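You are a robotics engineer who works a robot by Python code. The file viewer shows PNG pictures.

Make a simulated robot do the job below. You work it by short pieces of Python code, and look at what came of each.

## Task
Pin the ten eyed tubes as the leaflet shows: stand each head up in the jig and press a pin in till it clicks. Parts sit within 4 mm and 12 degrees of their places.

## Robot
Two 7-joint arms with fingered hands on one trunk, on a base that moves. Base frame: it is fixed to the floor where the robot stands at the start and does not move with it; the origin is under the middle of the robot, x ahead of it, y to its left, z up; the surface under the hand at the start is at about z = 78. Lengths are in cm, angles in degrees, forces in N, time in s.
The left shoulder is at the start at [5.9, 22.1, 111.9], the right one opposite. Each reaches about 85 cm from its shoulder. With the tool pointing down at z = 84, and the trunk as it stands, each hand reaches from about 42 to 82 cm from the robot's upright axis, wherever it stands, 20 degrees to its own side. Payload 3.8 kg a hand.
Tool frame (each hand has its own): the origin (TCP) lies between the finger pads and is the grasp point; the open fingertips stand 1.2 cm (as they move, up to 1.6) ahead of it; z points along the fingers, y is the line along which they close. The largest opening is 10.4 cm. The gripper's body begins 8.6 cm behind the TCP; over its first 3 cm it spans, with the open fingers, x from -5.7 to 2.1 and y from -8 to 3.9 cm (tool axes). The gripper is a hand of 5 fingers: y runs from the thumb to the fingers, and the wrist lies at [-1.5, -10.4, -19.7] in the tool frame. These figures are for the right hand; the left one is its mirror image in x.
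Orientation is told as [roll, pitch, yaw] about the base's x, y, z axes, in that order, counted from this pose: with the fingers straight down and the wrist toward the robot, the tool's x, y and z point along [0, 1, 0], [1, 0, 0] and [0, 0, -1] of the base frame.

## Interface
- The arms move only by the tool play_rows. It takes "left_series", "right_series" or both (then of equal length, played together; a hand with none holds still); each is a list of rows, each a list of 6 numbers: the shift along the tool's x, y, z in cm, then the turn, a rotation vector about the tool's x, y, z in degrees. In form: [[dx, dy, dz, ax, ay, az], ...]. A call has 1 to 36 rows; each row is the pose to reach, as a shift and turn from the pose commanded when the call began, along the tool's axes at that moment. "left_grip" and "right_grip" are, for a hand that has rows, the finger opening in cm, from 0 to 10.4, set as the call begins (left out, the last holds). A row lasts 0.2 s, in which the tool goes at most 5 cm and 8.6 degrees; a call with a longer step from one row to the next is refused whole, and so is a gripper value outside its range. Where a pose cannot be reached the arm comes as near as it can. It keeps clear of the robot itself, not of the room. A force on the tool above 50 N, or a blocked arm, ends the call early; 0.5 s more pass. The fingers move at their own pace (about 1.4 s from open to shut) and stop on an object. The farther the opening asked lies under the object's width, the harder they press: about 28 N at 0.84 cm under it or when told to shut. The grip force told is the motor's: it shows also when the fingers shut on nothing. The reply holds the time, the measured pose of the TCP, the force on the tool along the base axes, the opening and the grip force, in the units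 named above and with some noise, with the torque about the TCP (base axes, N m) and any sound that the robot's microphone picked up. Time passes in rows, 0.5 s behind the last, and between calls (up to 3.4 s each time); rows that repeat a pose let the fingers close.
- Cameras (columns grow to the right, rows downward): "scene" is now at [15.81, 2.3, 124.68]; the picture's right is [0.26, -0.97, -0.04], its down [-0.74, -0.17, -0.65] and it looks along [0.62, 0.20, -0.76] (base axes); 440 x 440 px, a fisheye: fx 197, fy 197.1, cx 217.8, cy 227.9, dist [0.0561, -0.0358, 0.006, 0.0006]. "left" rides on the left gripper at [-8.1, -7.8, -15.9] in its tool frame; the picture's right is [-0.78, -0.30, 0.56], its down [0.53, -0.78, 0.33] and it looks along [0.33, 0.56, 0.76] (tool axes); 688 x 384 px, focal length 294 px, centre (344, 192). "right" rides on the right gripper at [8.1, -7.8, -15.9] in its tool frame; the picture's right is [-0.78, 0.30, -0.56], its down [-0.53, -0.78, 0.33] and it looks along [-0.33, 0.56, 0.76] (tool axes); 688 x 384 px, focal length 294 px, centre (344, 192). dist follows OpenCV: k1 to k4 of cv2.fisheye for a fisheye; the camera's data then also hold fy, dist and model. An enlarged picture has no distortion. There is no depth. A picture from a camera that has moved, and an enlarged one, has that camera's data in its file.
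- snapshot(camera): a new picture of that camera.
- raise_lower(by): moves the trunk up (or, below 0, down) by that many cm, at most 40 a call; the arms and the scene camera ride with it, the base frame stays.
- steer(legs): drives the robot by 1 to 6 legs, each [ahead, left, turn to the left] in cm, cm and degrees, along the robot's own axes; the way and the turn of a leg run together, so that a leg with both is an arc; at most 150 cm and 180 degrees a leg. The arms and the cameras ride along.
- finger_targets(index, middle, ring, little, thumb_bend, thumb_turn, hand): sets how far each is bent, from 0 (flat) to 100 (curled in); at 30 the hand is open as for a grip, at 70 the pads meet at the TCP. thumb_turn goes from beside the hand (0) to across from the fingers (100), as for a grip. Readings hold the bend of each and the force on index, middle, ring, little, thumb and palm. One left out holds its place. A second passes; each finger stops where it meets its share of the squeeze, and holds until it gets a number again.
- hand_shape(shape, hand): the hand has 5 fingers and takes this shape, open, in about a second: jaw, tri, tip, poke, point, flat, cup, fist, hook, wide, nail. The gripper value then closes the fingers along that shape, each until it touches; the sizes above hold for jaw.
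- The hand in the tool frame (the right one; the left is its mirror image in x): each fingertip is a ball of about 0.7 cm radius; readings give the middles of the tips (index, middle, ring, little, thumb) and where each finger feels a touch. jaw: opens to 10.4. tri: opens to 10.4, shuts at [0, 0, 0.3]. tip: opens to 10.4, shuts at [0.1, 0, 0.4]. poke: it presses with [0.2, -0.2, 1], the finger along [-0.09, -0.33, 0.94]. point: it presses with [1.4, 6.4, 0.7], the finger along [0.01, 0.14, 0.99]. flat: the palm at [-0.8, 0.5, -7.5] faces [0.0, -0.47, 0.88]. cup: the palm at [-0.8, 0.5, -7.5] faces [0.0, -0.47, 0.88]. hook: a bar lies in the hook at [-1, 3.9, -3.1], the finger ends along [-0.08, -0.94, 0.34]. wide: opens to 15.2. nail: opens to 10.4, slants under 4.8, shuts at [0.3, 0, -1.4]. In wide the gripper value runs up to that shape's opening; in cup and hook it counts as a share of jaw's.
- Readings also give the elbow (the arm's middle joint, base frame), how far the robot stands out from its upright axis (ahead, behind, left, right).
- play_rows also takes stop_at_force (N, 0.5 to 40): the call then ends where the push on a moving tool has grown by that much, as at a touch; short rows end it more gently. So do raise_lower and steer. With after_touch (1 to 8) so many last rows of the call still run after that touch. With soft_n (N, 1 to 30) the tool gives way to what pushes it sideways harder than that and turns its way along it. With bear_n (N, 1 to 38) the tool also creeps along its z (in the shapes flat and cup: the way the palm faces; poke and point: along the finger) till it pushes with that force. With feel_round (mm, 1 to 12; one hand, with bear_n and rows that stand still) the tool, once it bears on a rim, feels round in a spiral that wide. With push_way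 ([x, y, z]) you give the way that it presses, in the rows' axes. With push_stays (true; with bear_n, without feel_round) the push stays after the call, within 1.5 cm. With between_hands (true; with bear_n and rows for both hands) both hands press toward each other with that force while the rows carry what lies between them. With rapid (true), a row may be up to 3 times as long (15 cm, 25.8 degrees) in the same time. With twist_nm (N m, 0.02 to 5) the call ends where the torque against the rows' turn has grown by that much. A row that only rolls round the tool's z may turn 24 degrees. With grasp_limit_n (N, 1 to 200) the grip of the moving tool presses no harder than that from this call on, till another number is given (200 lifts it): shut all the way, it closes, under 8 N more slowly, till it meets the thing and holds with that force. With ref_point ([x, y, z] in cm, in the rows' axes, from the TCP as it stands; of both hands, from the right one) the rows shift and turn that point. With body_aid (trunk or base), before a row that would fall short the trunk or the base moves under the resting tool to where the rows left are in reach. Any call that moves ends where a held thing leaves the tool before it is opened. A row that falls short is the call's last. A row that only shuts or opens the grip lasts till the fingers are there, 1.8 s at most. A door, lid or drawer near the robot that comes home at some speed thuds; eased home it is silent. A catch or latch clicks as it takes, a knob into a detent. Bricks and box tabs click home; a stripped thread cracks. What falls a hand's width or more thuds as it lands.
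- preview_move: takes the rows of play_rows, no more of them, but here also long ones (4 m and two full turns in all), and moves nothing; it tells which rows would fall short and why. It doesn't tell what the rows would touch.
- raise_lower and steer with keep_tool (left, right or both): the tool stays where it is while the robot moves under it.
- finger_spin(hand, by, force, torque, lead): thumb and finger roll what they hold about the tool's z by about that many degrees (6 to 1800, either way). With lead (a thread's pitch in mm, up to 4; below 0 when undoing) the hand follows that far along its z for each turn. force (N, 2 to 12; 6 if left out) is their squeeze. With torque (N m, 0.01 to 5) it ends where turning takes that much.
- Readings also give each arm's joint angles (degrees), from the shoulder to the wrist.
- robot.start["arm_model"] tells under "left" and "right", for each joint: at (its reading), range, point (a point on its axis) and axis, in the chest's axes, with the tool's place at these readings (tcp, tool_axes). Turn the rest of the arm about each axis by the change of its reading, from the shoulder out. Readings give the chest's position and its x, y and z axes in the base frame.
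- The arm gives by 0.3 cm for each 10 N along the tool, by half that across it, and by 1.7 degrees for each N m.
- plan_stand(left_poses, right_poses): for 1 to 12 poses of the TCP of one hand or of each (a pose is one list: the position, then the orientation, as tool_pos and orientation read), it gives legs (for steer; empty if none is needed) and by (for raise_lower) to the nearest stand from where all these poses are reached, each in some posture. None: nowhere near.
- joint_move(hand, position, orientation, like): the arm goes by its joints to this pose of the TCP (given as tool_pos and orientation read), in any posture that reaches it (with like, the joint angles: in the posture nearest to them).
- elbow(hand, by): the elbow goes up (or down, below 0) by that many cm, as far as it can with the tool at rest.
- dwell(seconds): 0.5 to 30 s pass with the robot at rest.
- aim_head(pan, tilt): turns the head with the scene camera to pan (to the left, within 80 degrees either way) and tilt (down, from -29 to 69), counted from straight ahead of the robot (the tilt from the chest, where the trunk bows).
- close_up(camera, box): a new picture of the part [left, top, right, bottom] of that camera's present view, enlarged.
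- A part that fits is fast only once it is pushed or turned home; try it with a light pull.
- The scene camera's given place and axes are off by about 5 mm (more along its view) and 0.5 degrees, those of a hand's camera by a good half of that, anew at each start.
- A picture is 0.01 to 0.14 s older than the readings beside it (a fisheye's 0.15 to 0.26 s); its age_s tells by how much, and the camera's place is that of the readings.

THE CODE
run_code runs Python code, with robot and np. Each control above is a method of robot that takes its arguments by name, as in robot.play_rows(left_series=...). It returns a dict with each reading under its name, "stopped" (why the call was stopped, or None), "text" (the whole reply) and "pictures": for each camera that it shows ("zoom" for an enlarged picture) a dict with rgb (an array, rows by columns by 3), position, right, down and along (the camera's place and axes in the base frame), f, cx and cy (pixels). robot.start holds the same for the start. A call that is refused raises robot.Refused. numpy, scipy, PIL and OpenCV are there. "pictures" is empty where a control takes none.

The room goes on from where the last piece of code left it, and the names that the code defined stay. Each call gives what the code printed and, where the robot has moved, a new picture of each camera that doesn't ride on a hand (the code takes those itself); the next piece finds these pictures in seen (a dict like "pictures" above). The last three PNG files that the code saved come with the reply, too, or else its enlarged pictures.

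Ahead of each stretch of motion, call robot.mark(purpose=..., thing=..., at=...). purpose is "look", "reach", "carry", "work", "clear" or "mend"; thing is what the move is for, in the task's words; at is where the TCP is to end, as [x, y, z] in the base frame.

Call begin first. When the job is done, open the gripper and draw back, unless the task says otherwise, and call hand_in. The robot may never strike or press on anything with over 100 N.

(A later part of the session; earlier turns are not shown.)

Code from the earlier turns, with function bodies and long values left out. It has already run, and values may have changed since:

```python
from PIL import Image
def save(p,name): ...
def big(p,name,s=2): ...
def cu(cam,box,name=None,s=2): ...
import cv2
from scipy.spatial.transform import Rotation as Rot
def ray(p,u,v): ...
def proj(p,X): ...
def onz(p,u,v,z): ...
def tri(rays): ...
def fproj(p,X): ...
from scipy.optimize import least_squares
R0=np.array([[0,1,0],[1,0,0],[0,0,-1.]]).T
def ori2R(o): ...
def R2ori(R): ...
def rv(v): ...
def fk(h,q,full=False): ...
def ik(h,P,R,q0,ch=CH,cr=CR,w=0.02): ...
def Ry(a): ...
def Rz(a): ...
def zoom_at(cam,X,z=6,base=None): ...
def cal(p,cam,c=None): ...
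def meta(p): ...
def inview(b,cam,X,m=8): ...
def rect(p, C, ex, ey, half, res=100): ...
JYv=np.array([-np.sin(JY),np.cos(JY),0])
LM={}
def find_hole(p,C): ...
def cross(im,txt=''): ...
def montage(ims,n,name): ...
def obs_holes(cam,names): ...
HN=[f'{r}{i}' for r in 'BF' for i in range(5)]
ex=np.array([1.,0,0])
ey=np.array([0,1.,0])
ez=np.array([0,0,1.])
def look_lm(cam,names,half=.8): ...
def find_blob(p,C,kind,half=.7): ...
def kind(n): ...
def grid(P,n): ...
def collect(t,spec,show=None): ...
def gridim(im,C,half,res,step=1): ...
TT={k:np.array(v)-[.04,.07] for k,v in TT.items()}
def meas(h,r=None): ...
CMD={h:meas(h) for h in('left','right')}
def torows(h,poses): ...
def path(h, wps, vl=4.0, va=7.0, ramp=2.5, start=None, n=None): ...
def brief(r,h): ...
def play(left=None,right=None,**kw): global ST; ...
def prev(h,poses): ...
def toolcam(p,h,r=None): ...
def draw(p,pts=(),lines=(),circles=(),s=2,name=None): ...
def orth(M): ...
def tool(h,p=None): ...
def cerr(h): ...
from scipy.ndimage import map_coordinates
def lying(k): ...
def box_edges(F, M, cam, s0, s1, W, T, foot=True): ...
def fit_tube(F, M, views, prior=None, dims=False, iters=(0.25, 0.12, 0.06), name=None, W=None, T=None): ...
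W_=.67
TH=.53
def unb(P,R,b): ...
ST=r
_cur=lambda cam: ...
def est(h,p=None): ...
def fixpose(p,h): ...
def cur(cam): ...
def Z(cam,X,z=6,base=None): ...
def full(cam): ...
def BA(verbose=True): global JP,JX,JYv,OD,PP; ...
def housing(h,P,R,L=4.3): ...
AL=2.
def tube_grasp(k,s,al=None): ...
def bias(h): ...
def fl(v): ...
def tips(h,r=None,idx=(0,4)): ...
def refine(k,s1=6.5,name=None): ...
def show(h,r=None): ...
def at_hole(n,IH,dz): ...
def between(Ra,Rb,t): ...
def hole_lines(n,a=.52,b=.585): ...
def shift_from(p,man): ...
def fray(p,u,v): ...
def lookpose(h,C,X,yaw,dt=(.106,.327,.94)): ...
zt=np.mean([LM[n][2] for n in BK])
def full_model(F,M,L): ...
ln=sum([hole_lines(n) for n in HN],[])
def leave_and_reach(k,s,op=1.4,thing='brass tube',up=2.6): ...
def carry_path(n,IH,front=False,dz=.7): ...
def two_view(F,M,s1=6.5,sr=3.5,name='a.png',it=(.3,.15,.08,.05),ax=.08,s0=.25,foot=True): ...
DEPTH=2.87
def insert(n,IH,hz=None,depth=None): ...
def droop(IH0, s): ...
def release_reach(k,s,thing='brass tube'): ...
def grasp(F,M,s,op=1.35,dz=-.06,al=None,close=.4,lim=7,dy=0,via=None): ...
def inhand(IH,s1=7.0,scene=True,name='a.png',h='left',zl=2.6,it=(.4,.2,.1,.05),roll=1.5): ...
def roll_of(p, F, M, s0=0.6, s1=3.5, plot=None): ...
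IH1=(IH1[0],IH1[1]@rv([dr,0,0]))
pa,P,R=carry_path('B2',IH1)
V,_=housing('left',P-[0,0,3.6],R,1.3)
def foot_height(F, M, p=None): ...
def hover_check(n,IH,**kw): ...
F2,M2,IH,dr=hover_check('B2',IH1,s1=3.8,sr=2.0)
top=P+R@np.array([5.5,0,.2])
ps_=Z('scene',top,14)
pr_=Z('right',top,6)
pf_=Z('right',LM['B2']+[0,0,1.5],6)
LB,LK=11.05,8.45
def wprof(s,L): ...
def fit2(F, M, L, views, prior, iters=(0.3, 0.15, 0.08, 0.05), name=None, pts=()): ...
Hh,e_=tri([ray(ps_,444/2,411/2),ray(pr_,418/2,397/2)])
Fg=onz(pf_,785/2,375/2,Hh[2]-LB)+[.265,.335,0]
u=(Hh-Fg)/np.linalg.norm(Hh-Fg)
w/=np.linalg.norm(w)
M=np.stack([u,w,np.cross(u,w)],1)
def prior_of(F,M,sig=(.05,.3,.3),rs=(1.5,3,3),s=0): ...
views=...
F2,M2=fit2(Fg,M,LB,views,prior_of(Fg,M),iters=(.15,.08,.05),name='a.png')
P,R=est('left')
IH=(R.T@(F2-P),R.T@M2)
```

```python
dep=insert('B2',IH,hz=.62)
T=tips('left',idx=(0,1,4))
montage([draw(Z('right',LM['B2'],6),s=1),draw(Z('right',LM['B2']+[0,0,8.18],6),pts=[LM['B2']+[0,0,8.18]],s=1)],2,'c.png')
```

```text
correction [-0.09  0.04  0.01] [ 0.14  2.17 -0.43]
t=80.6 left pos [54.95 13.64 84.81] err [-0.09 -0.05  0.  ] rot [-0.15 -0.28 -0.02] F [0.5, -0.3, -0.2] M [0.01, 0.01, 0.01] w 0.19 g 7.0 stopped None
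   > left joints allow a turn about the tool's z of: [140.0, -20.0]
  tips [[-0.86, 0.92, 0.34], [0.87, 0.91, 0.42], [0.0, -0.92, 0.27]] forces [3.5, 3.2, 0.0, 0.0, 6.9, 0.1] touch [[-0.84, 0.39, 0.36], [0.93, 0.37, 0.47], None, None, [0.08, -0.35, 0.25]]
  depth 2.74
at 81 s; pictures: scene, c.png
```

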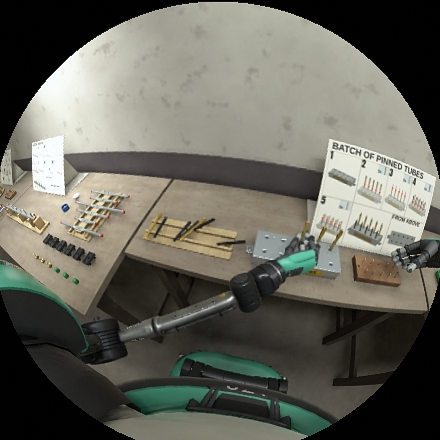

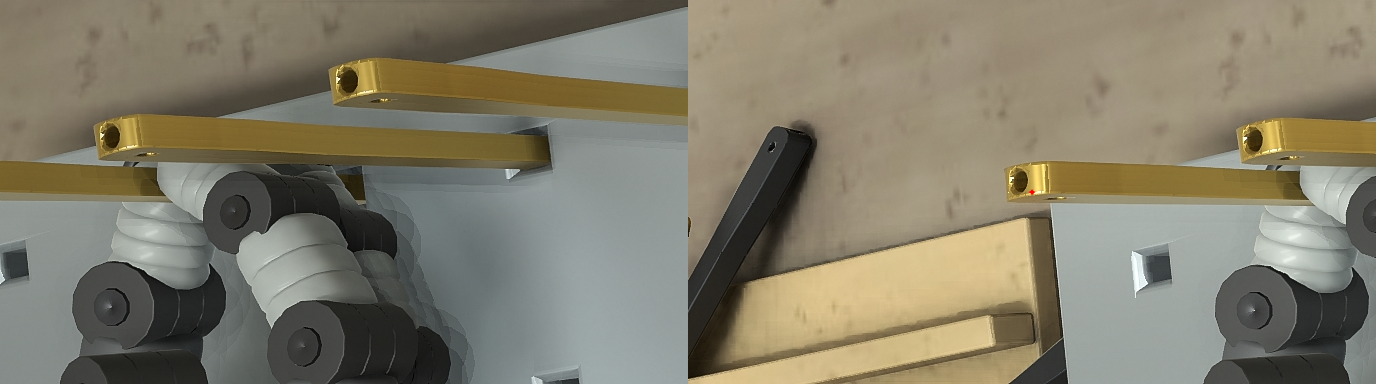

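```python
_path=path
def path(h,wps,vl=4.0,va=7.0,ramp=2.5,start=None,n=None,tail=False):
    pa=_path(h,wps,vl,va,ramp,start,n)
    if tail and len(pa)>1:   # ease the last step out over one more row, so that the pictures show the hand at rest
        (p0,r0),(p1,r1)=pa[-2],pa[-1]
        pa=pa[:-1]+[(p0+.8*(p1-p0),between(r0,r1,.8)),(p1,r1)]
    return pa
def gap_mid(y): return 53.6+.022*(y-51)
def s_between(k):
    e,f=TT[k];u=(e-f)/np.linalg.norm(e-f)
    y=f[1]+4.5*u[1];return (gap_mid(y)-f[0]-.6*u[1])/u[0]
s0_=s_between(0);print(s0_)
def leave_and_reach(k,s,up=2.6):
    Pc,Rc=CMD['left'];P,R=tube_grasp(k,s)
    w=[(Pc+[-3.6,.2,.8],Rc),(np.array([Pc[0]-4,(Pc[1]+P[1])/2-2,90.5]),between(Rc,R,.42)),(P+[-.3,-1.5,up+2.5],between(Rc,R,.95)),(P+[0,0,up],R)]
    pa=path('left',w,vl=4.5,va=8,tail=True)
    pv=robot.preview_move(left_series=torows('left',pa))['text'].split('\n')[0];print(len(pa),pv)
    return pa,P,R
release_reach(0,s0_)
F2,M2=refine(0,s1=4.0,name='a.png')
T=tips('left',idx=(0,1,4));print(T, F2+s0_*M2[:,0])
ps_=Z('scene',LM['B3']+[0,0,6],6);draw(ps_,pts=[LM[n]+[0,0,8.18] for n in('B2','B3','B4')],name='b.png')
C=[53.6,56,zt-TH]
p=Z('left',C,2.2);im=rect(p,C,ex,ey,(4,6),90)[0];Image.fromarray(gridim(im,C,(4,6),90)).save('c.png')
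```

```text
5.594393176308076
16 every row is in reach
t=82.2 left pos [54.95 13.64 84.81] err [-0.09 -0.05  0.  ] rot [-0.15 -0.28 -0.02] F [-0.5, 0.8, 0.4] M [0.01, 0.03, 0.06] w 1.52 g 0.1 stopped None
   > left_mean force: [-0.15, 0.13, -0.07]
   > right_mean force: [0.1, 0.14, 0.05]
   > left joints allow a turn about the tool's z of: [140.0, -20.0]
t=85.8 left pos [53.57 57.81 82.94] err [-0.19 -0.08  0.05] rot [-0.21 -0.4  -0.12] F [-0.4, 0.0, 0.7] M [0.02, 0.04, -0.04] w 1.53 g 0.1 stopped None
   > left joints allow a turn about the tool's z of: [100.0, -230.0]
  tips [[-0.93, 1.57, 0.38], [0.88, 1.57, 0.39], [-0.03, -1.67, 0.28]] forces [0.1, 0.0, 0.0, 0.0, 0.0, 0.1] touch None
refine 0 [ 0.12  0.03 -0.  ] at head [ 0.12  0.1  -0.  ] dx [ 0.12  0.03 -0.   -0.    0.    0.4  -0.   -0.  ] sd [0.01 0.01 0.   0.01 0.01 0.21] inl 0.74 n 50
[[52.67 56.29 82.59]
 [54.48 56.25 82.53]
 [53.64 59.51 82.65]] [53.88 57.96 79.93]
at 86 s; pictures: scene, a.png, b.png, c.png
```

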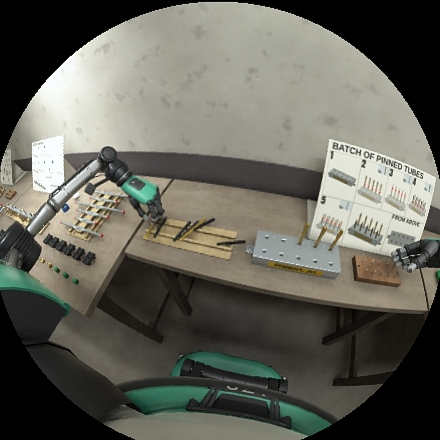

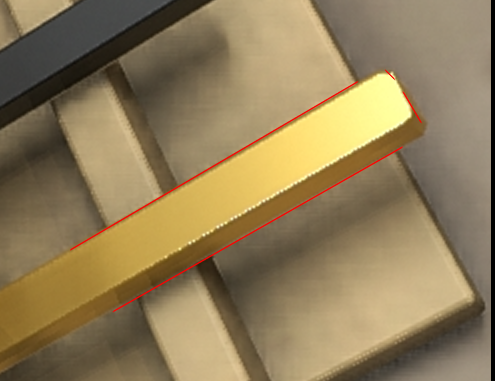

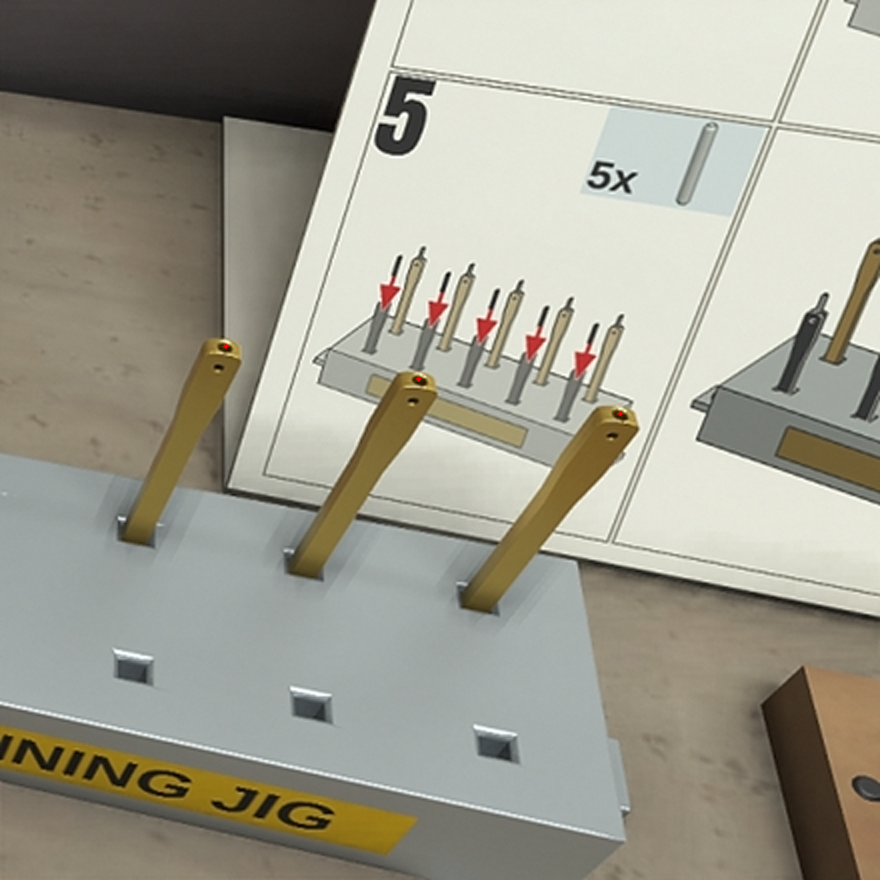

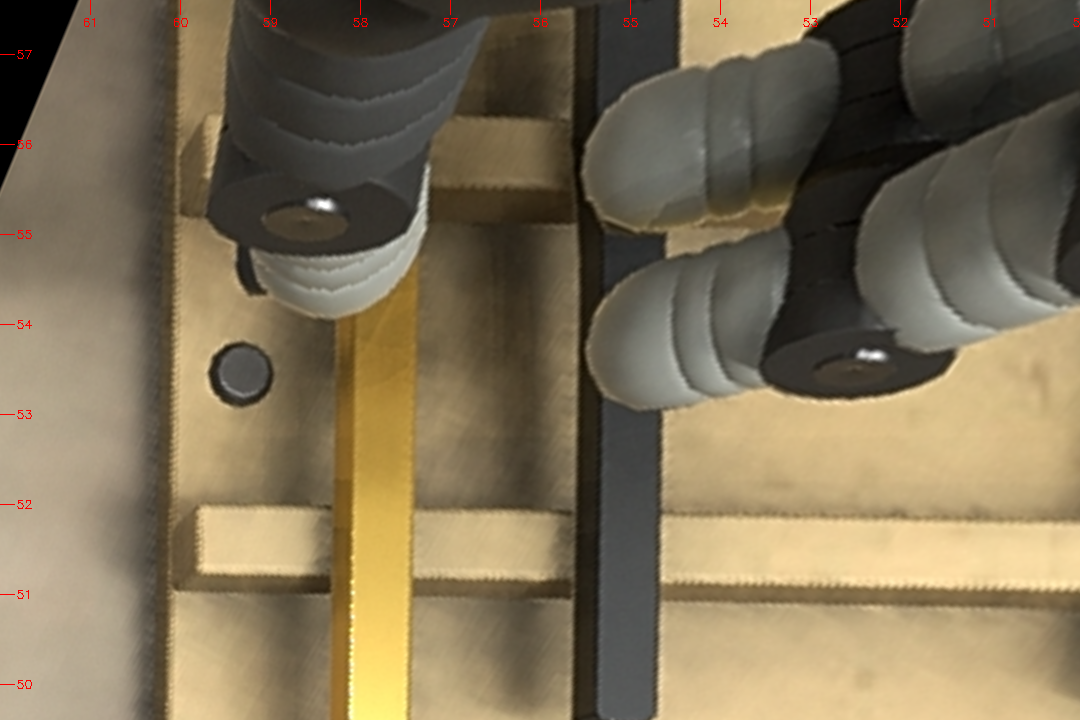

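```python
import inspect
pl=full('left');pr=full('right');ps=full('scene')
big(pl,'a.png',2);big(pr,'b.png',2)
p=Z('scene',np.array([54,45,80]),4);big(p,'c.png',2)
print(F2,M2[:,0],est('left'),CMD['left'][0])
print(ST['text'])
```

```text
[48.29 58.03 79.93] [ 1.   -0.01 -0.  ] (array([53.65, 57.84, 82.94]), array([[ 1.  , -0.02, -0.03],
       [-0.02, -1.  , -0.  ],
       [-0.03,  0.  , -1.  ]])) [53.76 57.89 82.89]
time: 85.8
left_tool_pos: [53.57, 57.81, 82.94]
left_orientation: [-1.6, -0.2, -91.2]
left_ft_force: [-0.4, 0.0, 0.7]
left_moment: [0.02, 0.04, -0.04]
left_gripper_width: 1.53
left_grip_force: 0.1
left_shape: tri
left_bend: [63.0, 63.0, 95.0, 96.0, 64.0, 100.0]
left_finger forces: [0.1, 0.0, 0.0, 0.0, 0.0, 0.1]
left_fingertips: [[-0.93, 1.57, 0.38], [0.88, 1.57, 0.39], [2.46, -0.74, -5.48], [3.63, -0.85, -6.2], [-0.03, -1.67, 0.28]]
left_joint angles: [55.0, 63.6, -44.1, 80.6, 108.3, -87.3, -82.1]
left_elbow: [22.95, 70.85, 103.01]
right_tool_pos: [47.11, -11.22, 92.07]
right_orientation: [42.6, 36.5, -20.8]
right_ft_force: [-0.1, 1.1, -0.3]
right_moment: [0.0, 0.01, -0.01]
right_gripper_width: 10.38
right_grip_force: 0.0
right_shape: jaw
right_bend: [30.0, 30.0, 30.0, 30.0, 30.0, 97.0]
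right_finger forces: [0.1, 0.0, 0.0, 0.0, 0.1, 0.0]
right_fingertips: [[0.59, 5.81, 0.27], [-1.05, 5.93, 0.39], [-2.77, 5.92, 0.0], [-4.23, 5.66, -1.86], [0.1, -5.91, 0.19]]
right_joint angles: [63.9, 101.2, -63.1, 110.9, -59.4, 57.1, -132.4]
right_elbow: [9.2, -27.78, 114.76]
left joints allow a turn about the tool's z of: [100.0, -230.0]
trunk travel left (down, up): [-20.1, 25.6]
robot x, y, heading: [4.82, 23.08, 0.0]
stands out: [55.0, 36.2, 53.9, 57.2]
chest position: [7.06, 23.45, 112.54]
chest axes: [[0.9851, 0.0, -0.172], [0.0, 1.0, 0.0], [0.172, 0.0, 0.9851]]
head pan, tilt: [15.0, 39.5]
at 86 s; pictures: a.png, b.png, c.png
```

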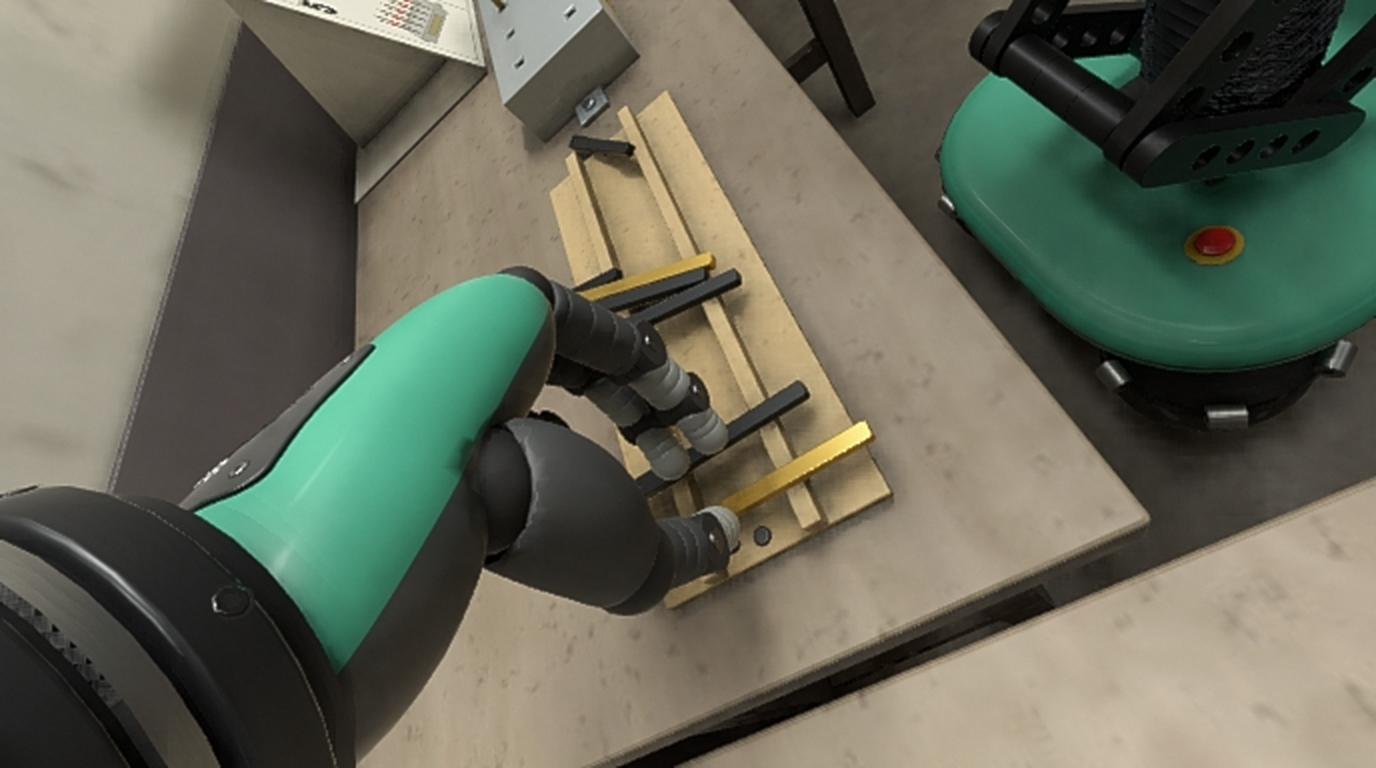

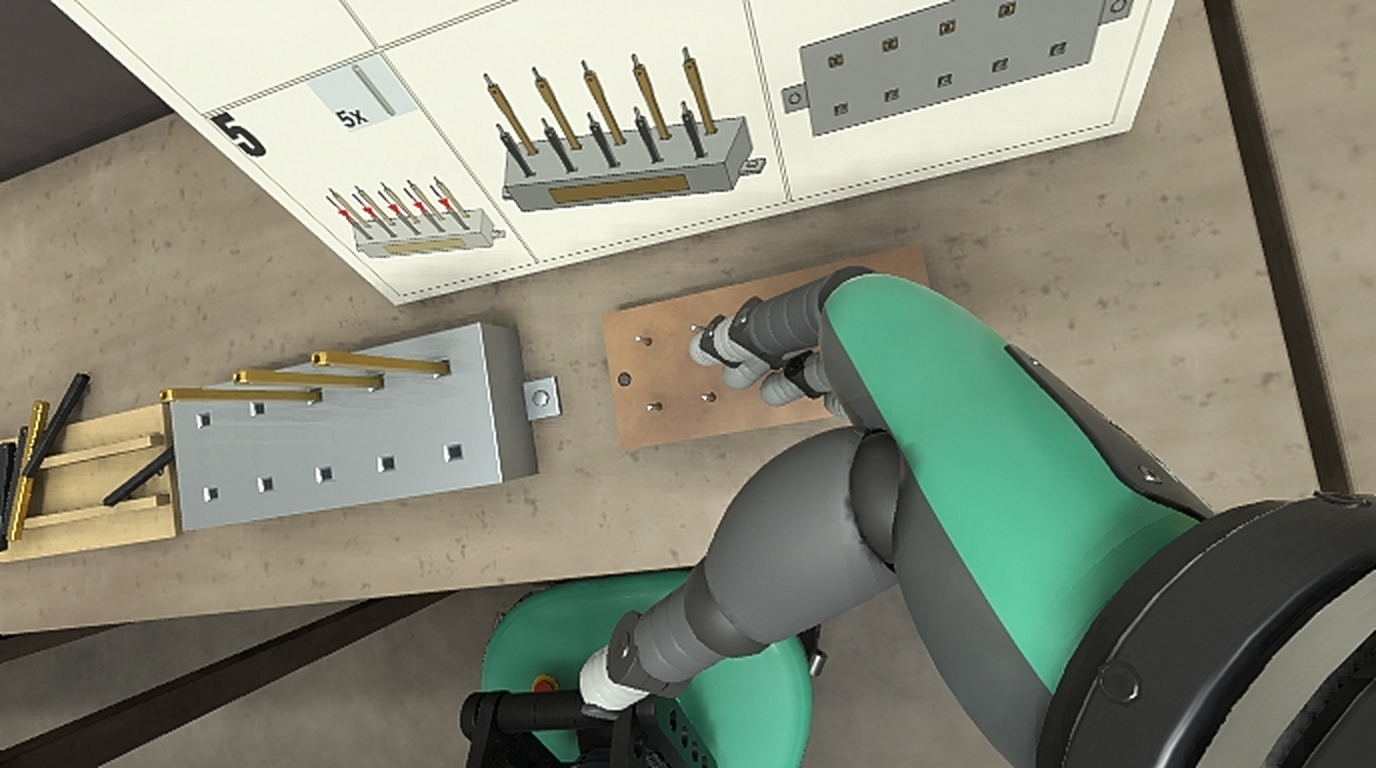

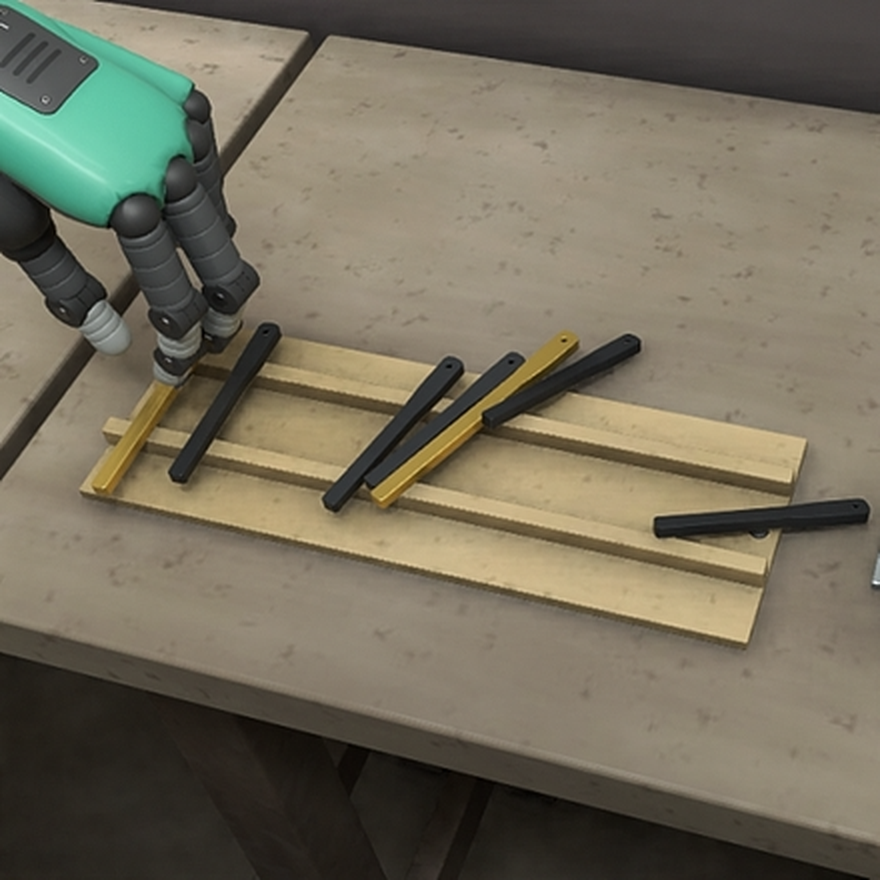

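```python
robot.mark(purpose='reach',thing='brass tube',at=fl(F2+5.45*M2[:,0]+[0,0,.36]))
IH0=grasp(F2,M2,5.45,op=1.15,dy=.05,dz=0,close=.15)
if IH0 is not None and ST['left_finger forces'][4]>1.5:
    pa,P,R=carry_path('B1',IH0)
    robot.mark(purpose='carry',thing='brass tube',at=fl(P))
    (p0,r0),(p1,r1)=pa[-2],pa[-1]
    pa=pa[:-1]+[(p0+.8*(p1-p0),between(r0,r1,.8)),(p1,r1)]
    r=play(left=pa);show('left')
    IH=IH0;n='B1'
    P,R=est('left');F=P+R@IH[0];M=R@IH[1];u=M[:,0]
    views=[(Z('left',F+3*u,4),1.3,3.8,None),(Z('right',F+9*u,6),7.2,10.5,None),(Z('scene',F+9*u,12),7.4,10.5,None),(Z('right',LM[n]+[0,0,1.5],6),.3,2.4,1)]
    Fh,Mh=fit2(F,M,LB,views,prior_of(F,M),name='a.png')
    print('foot-hole',Fh-LM[n],'axis',Mh[:,0].round(3).tolist(),'yaw',np.degrees(np.arctan2(-Mh[0,1],Mh[1,1])).round(1))
```

```text
t=87.5 left pos [53.75 58.08 80.3 ] err [-0.09  0.01  0.05] rot [-0.11 -0.27 -0.14] F [-0.9, 0.0, 3.3] M [-0.06, -0.02, -0.03] w 1.05 g 0.0 stopped None
   > left joints allow a turn about the tool's z of: [100.0, -230.0]
  tips [[-0.94, 1.34, 0.41], [0.83, 1.15, 0.35], [-0.05, -1.4, 0.3]] forces [0.0, 3.3, 0.1, 0.0, 0.0, 0.1] touch [None, [0.86, 2.67, 0.18], None, None, None]
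t=88.6 left pos [53.79 58.05 80.31] err [-0.05 -0.02  0.06] rot [-0.01 -0.27 -0.14] F [-0.2, 0.5, 2.1] M [0.0, 0.0, -0.03] w 0.25 g 7.0 stopped None
   > left_mean force: [-0.55, 0.11, 2.78]
   > right_mean force: [0.05, -0.02, -0.02]
   > left joints allow a turn about the tool's z of: [100.0, -230.0]
  tips [[-0.96, 0.82, 0.46], [0.86, 0.8, 0.38], [0.08, -0.94, 0.31]] forces [3.8, 3.2, 0.0, 0.0, 7.3, 0.0] touch [[-0.91, 0.31, 0.34], [0.84, 0.3, 0.41], None, None, [-0.01, -0.43, 0.28]]
  IH0 [-5.48  0.09  0.55] [ 1.   -0.   -0.04]
16 every row is in reach min foot z over jig 84.26 over rack 83.42
t=92.5 left pos [54.73 18.27 88.28] err [-0.19 -0.11  0.02] rot [-0.03  0.11 -0.14] F [-0.2, 0.2, -0.3] M [0.0, 0.02, 0.04] w 0.25 g 6.9 stopped None
   > left joints allow a turn about the tool's z of: [120.0, -30.0]
  tips [[-0.79, 0.72, 0.47], [0.71, 0.85, 0.43], [0.08, -0.94, 0.31]] forces [3.9, 3.2, 0.0, 0.0, 7.2, 0.1] touch [[-0.77, 0.19, 0.5], [0.87, 0.25, 0.32], None, None, [0.01, -0.36, 0.31]]
fit dx [-0.01  0.29 -0.18  4.73  0.21 -1.45] sd [0.05 0.01 0.01 0.59 0.06 0.08] inl 0.97 n 136
foot-hole [0.02 0.18 0.71] axis [0.006, -0.025, 1.0] yaw 3.3
at 92 s; pictures: scene, a.png
```

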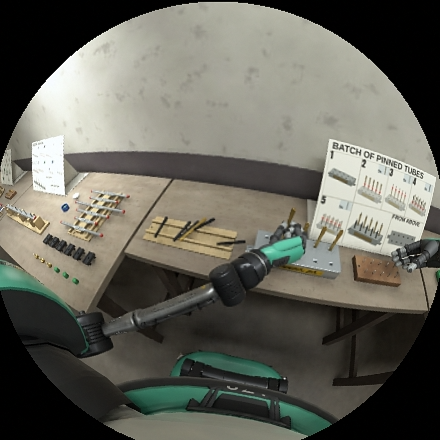

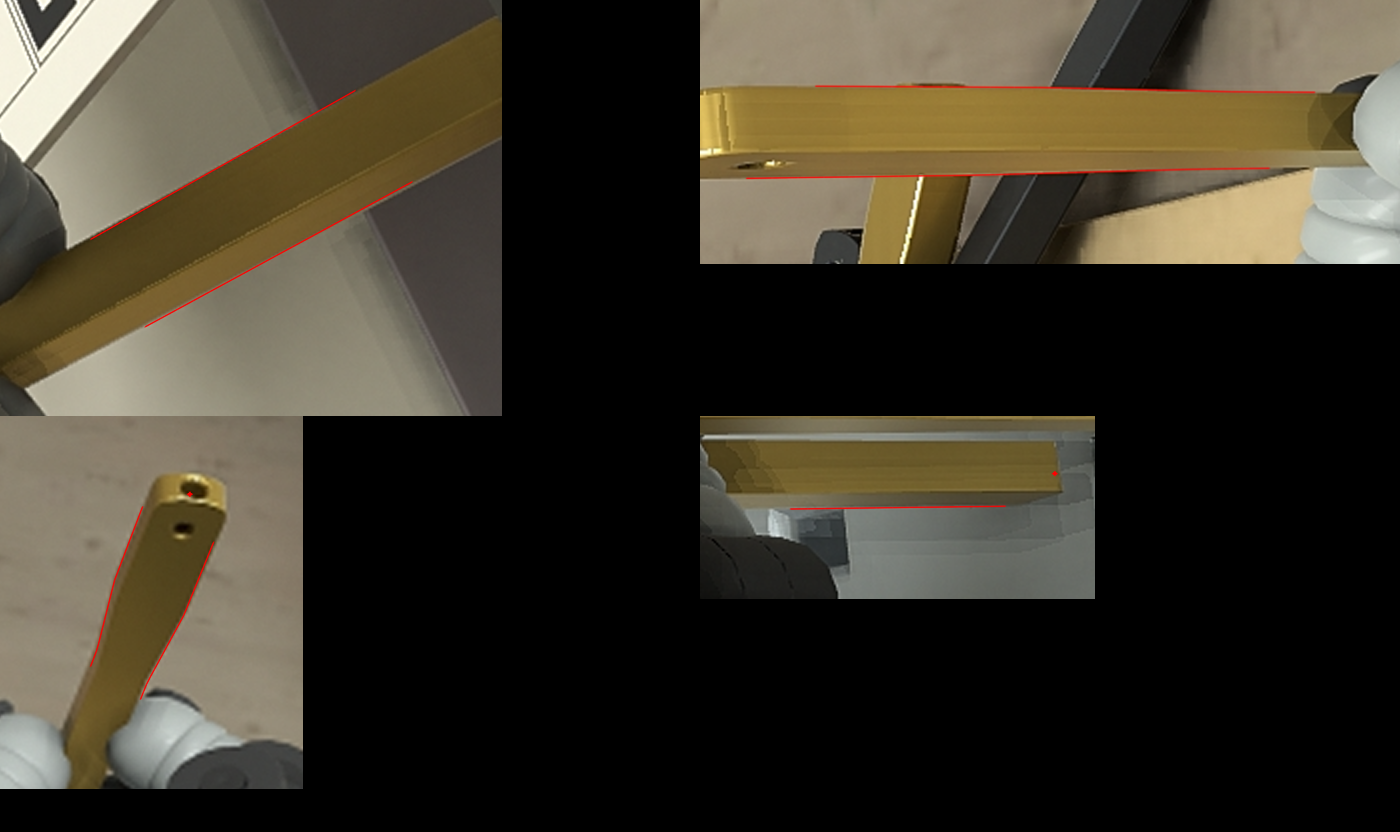

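```python
P,R=est('left');IH=(R.T@(Fh-P),R.T@Mh)
robot.mark(purpose='carry',thing='brass tube',at=fl(at_hole('B1',IH,-DEPTH)[0]))
dep=insert('B1',IH,hz=.71)
p=Z('scene',LM['B1']+[0,0,5],8);draw(p,pts=[LM[n]+[0,0,8.18] for n in ('B1','B2','B3','B4')],name='a.png')
```

```text
correction [-0.05  0.    0.  ] [-1.45 -0.28 -4.54]
t=95.1 left pos [54.64 18.31 84.71] err [-0.23 -0.07  0.03] rot [-0.21 -0.11  0.21] F [0.5, -0.8, 0.7] M [-0.05, -0.02, -0.02] w 0.25 g 7.2 stopped None
   > left joints allow a turn about the tool's z of: [140.0, -40.0]
  tips [[-0.84, 0.83, 0.4], [0.71, 0.85, 0.43], [0.08, -0.94, 0.31]] forces [4.5, 3.1, 0.0, 0.0, 6.9, 0.0] touch [[-0.77, 0.28, 0.36], [0.86, 0.32, 0.27], None, None, [0.01, -0.43, 0.28]]
  depth 2.86
at 95 s; pictures: scene, a.png
```

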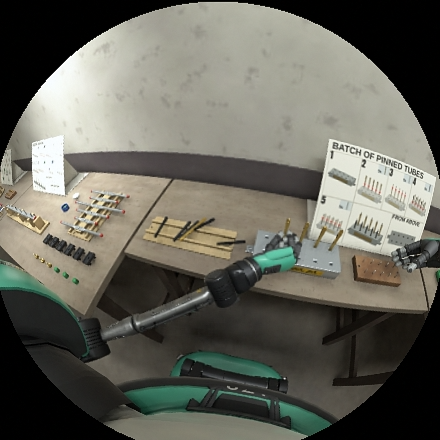

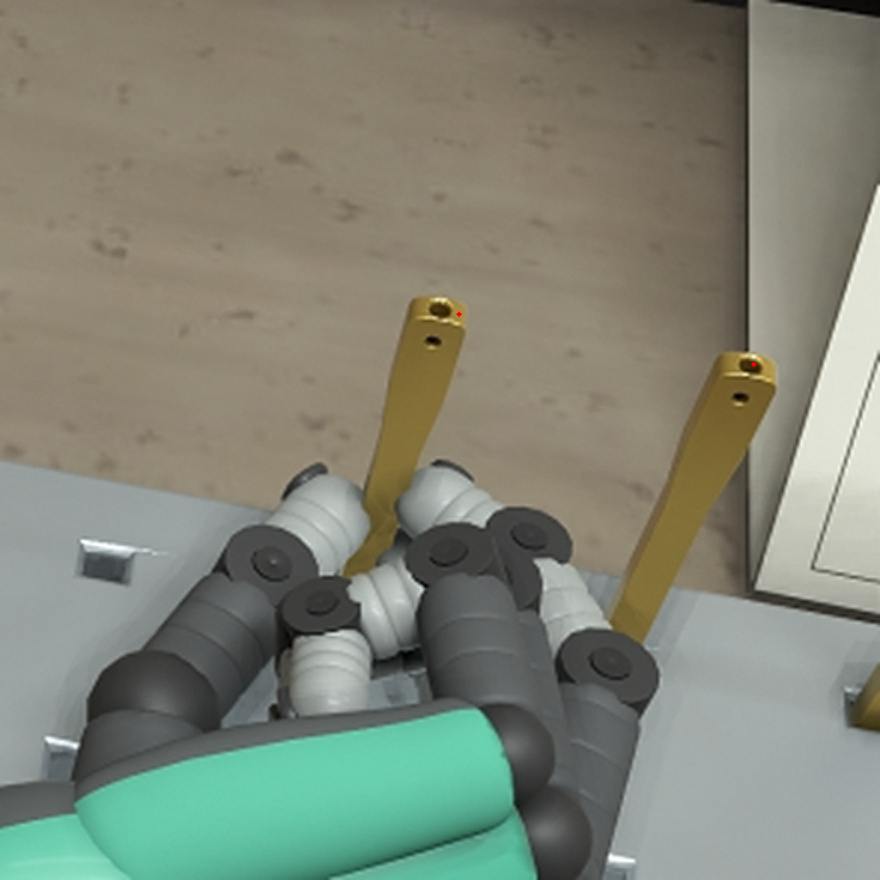

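```python
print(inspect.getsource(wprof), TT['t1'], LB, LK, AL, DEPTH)
def frame(f,e):
    u=np.array(e,float)-f;u/=np.linalg.norm(u);w=np.cross(ez,u);w/=np.linalg.norm(w)
    return np.array(f,float),np.stack([u,w,np.cross(u,w)],1)
def outline(F,M,L,top=True,bot=False):
    ss=np.r_[0,np.linspace(L-4,L,12)];w=wprof(ss,L)/2;ln=[]
    for sn in ([1] if top else [])+([-1] if bot else []):
        V=np.r_[np.c_[ss,w,np.full_like(ss,sn*TH/2)],np.c_[ss,-w,np.full_like(ss,sn*TH/2)][::-1]];V=F+V@M.T
        ln+=list(zip(V,np.roll(V,-1,0)))
    return ln
zc=zt-TH/2
TU={'t1':frame([49.4,55.2,zc],[57.4,55.05,zc]),'t4':frame([49.65,48.74,zc],[57.29,46.73,zc]),'t5':frame([50.99,47.63,zc],[58.15,44.25,zc]),
    't6':frame([50.29,47.03,zc],[59.8,42.45,zc]),'t7':frame([54.75,44.08,80.4],[61.65,40.33,78.42]),'t9':frame([51.55,36.2,80.05],[55.13,29.18,78.45])}
LL={k:(LB if k=='t6' else LK) for k in TU}
ln=sum([outline(*TU[k],LL[k]) for k in TU],[])
pS=Z('scene',np.array([56,44.5,79.8]),8);draw(pS,lines=ln,name='a.png',s=3)
pR=Z('right',np.array([56,42,79.8]),6);draw(pR,lines=ln,name='b.png',s=2)
```

```text
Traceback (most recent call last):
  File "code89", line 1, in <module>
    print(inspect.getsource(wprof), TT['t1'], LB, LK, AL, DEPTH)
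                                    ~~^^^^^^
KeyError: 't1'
at 95 s; pictures: none, as the robot has not moved
```

```python
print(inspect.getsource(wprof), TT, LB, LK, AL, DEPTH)
def frame(f,e):
    u=np.array(e,float)-f;u/=np.linalg.norm(u);w=np.cross(ez,u);w/=np.linalg.norm(w)
    return np.array(f,float),np.stack([u,w,np.cross(u,w)],1)
def outline(F,M,L,top=True,bot=False):
    ss=np.r_[0,np.linspace(L-4,L,12)];w=wprof(ss,L)/2;ln=[]
    for sn in ([1] if top else [])+([-1] if bot else []):
        V=np.r_[np.c_[ss,w,np.full_like(ss,sn*TH/2)],np.c_[ss,-w,np.full_like(ss,sn*TH/2)][::-1]];V=F+V@M.T
        ln+=list(zip(V,np.roll(V,-1,0)))
    return ln
zc=zt-TH/2
TU={'t1':frame([49.4,55.2,zc],[57.4,55.05,zc]),'t4':frame([49.65,48.74,zc],[57.29,46.73,zc]),'t5':frame([50.99,47.63,zc],[58.15,44.25,zc]),
    't6':frame([50.29,47.03,zc],[59.8,42.45,zc]),'t7':frame([54.75,44.08,80.4],[61.65,40.33,78.42]),'t9':frame([51.55,36.2,80.05],[55.13,29.18,78.45])}
LL={k:(LB if k=='t6' else LK) for k in TU}
ln=sum([outline(*TU[k],LL[k]) for k in TU],[])
pS=Z('scene',np.array([56,44.5,79.8]),8);draw(pS,lines=ln,name='a.png',s=3)
pR=Z('right',np.array([56,42,79.8]),6);draw(pR,lines=ln,name='b.png',s=2)
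```

```text
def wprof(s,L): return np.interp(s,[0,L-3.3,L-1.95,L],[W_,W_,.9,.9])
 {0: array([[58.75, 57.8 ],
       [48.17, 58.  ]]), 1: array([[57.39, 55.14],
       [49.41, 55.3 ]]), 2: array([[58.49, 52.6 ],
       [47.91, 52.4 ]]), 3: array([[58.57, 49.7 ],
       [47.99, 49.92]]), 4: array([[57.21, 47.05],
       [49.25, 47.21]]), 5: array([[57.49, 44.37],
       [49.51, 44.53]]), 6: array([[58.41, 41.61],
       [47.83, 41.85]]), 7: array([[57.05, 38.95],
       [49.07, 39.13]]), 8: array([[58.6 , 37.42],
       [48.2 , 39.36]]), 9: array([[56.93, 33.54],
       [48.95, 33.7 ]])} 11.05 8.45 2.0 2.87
at 95 s; pictures: a.png, b.png
```

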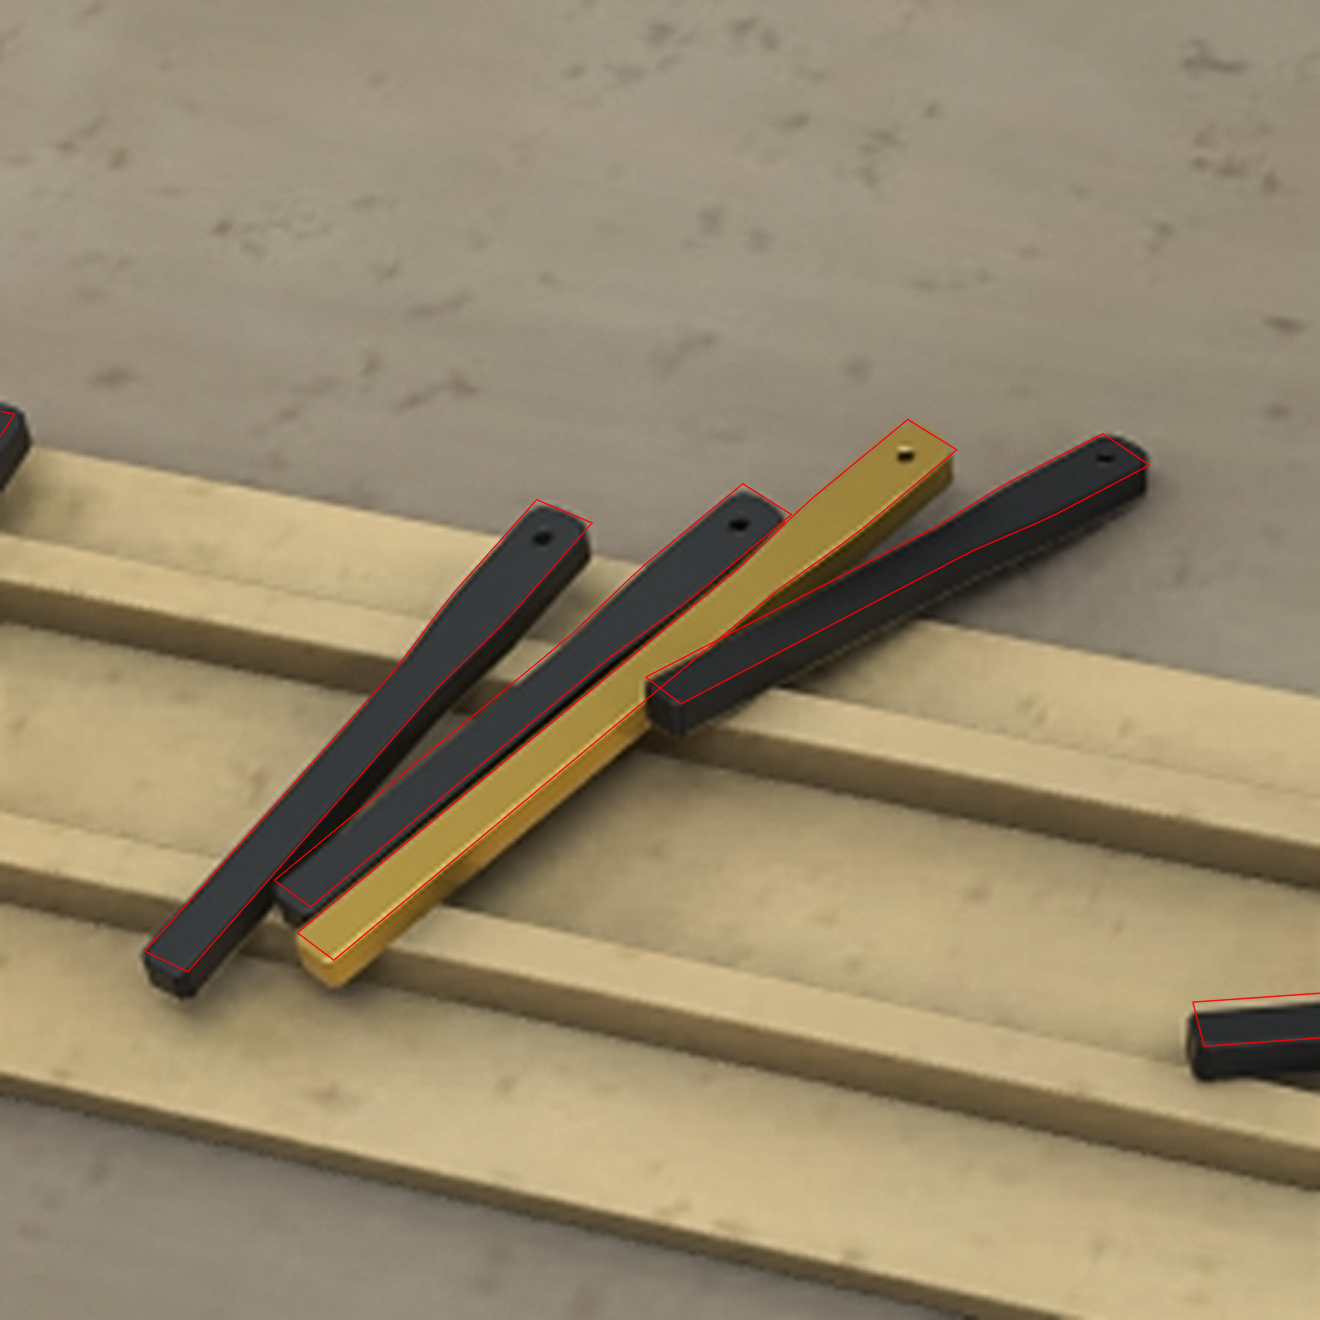

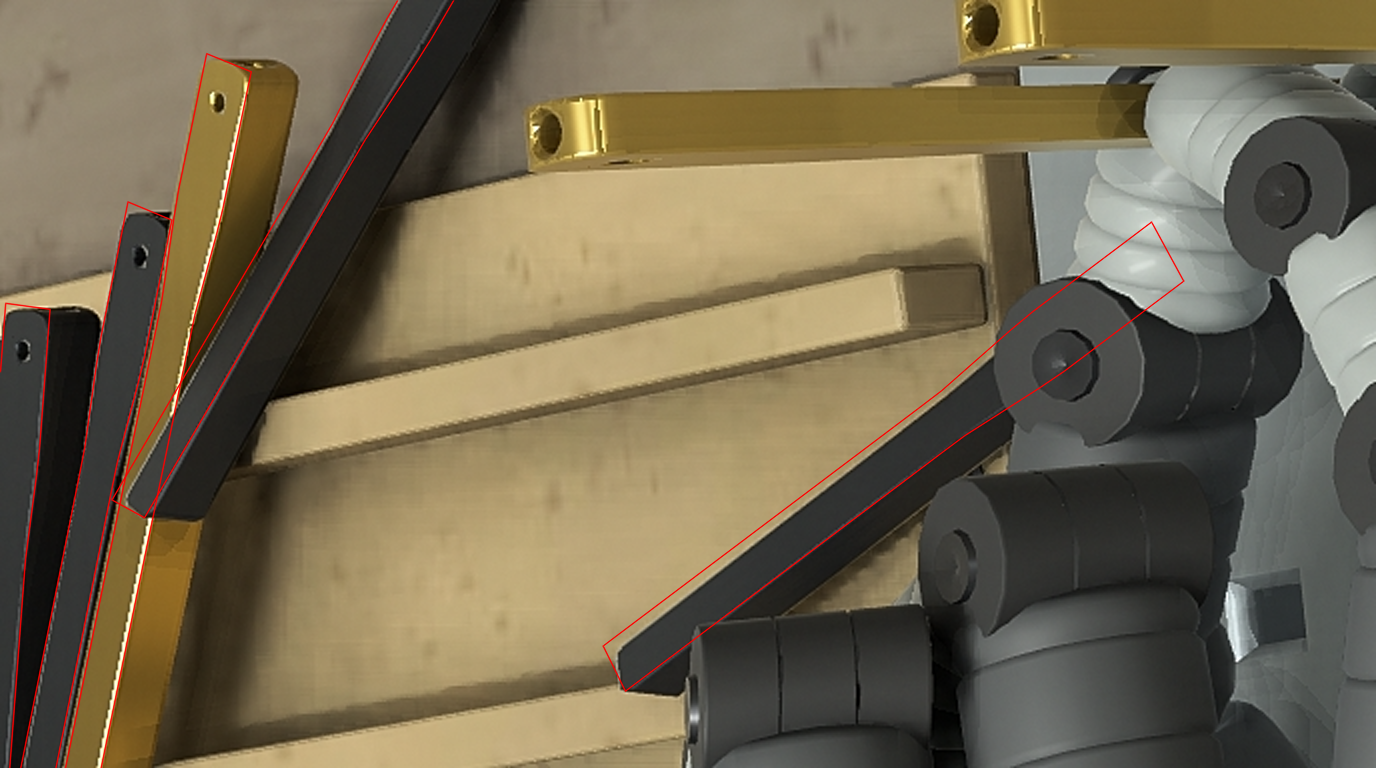

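```python
def leave_to(P,R,up=2.6,zmid=90.5,back=3.6):
    Pc,Rc=CMD['left']
    w=[(Pc+[-back,.2,.8],Rc),(np.array([Pc[0]-back-.4,(Pc[1]+P[1])/2-2,zmid]),between(Rc,R,.42)),(P+[-.3,-1.5,up+2.5],between(Rc,R,.95)),(P+[0,0,up],R)]
    pa=path('left',w,vl=4.5,va=8,tail=True)
    print(len(pa),robot.preview_move(left_series=torows('left',pa))['text'].split('\n')[0])
    return pa
F6,M6=TU['t6'];R6=M6@Ry(AL)@Rz(-90)@R0
THB=np.array([-.04,-1.55,.29])
F7,M7=TU['t7'];piv=(F7+8.3*M7[:,0])
def thumb_at(psi,z,s=.35,off=1.0):
    u=np.array([np.cos(np.radians(psi)),np.sin(np.radians(psi)),0]);nl=np.cross(ez,u)
    X=piv-(8.3-s)*.968*u+off*nl;X[2]=z;return X
psi7=np.degrees(np.arctan2(M7[1,0],M7[0,0]));print(psi7,thumb_at(psi7,81,off=1.25),thumb_at(5,80.65))
P=thumb_at(psi7,81.0,off=1.25)-R6@THB
pa=leave_to(P,R6,up=1.6)
Pc,Rc=CMD['left']
robot.mark(purpose='clear',thing='brass tube',at=fl(Pc+[-3.6,0,.6]))
play(left=[CMD['left']],left_grip=1.5)
robot.mark(purpose='mend',thing='black tube',at=fl(P))
r=play(left=pa);show('left')
T=tips('left',idx=(0,1,4));print(T)
ln=sum([outline(*TU[k],LL[k]) for k in TU],[])
draw(Z('left',np.array([54.6,44.3,80.8]),3),lines=ln,circles=[(t,.7) for t in T],name='a.png')
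draw(Z('right',np.array([55,44,81]),6),lines=ln,circles=[(t,.7) for t in T],name='b.png')
draw(Z('scene',LM['B2']+[0,0,7],5),pts=[LM[n]+[0,0,8.18] for n in ('B1','B2','B3','B4')],name='c.png')
```

```text
-28.523118606312035 [55.66 45.01 81.  ] [54.07 40.56 80.65]
16 every row is in reach
t=96.7 left pos [54.64 18.33 84.72] err [-0.23 -0.05  0.04] rot [-0.21 -0.11  0.21] F [0.2, 0.4, -0.8] M [0.0, 0.03, -0.01] w 1.52 g 0.1 stopped None
   > left_mean force: [0.06, -0.41, -0.09]
   > right_mean force: [0.02, -0.2, 0.03]
   > left joints allow a turn about the tool's z of: [140.0, -40.0]
t=100.2 left pos [54.78 43.59 82.76] err [-0.25 -0.   -0.13] rot [-0.35 -0.27  0.12] F [-0.1, 0.5, 0.6] M [-0.01, 0.02, 0.03] w 1.53 g 0.0 stopped None
   > left joints allow a turn about the tool's z of: [100.0, -230.0]
  tips [[-0.75, 1.54, 0.36], [0.77, 1.4, 0.43], [-0.01, -1.45, 0.29]] forces [0.0, 0.1, 0.0, 0.0, 0.0, 0.1] touch None
[[53.53 42.52 82.54]
 [54.96 41.99 82.43]
 [55.49 44.9  82.58]]
at 100 s; pictures: scene, a.png, b.png, c.png
```

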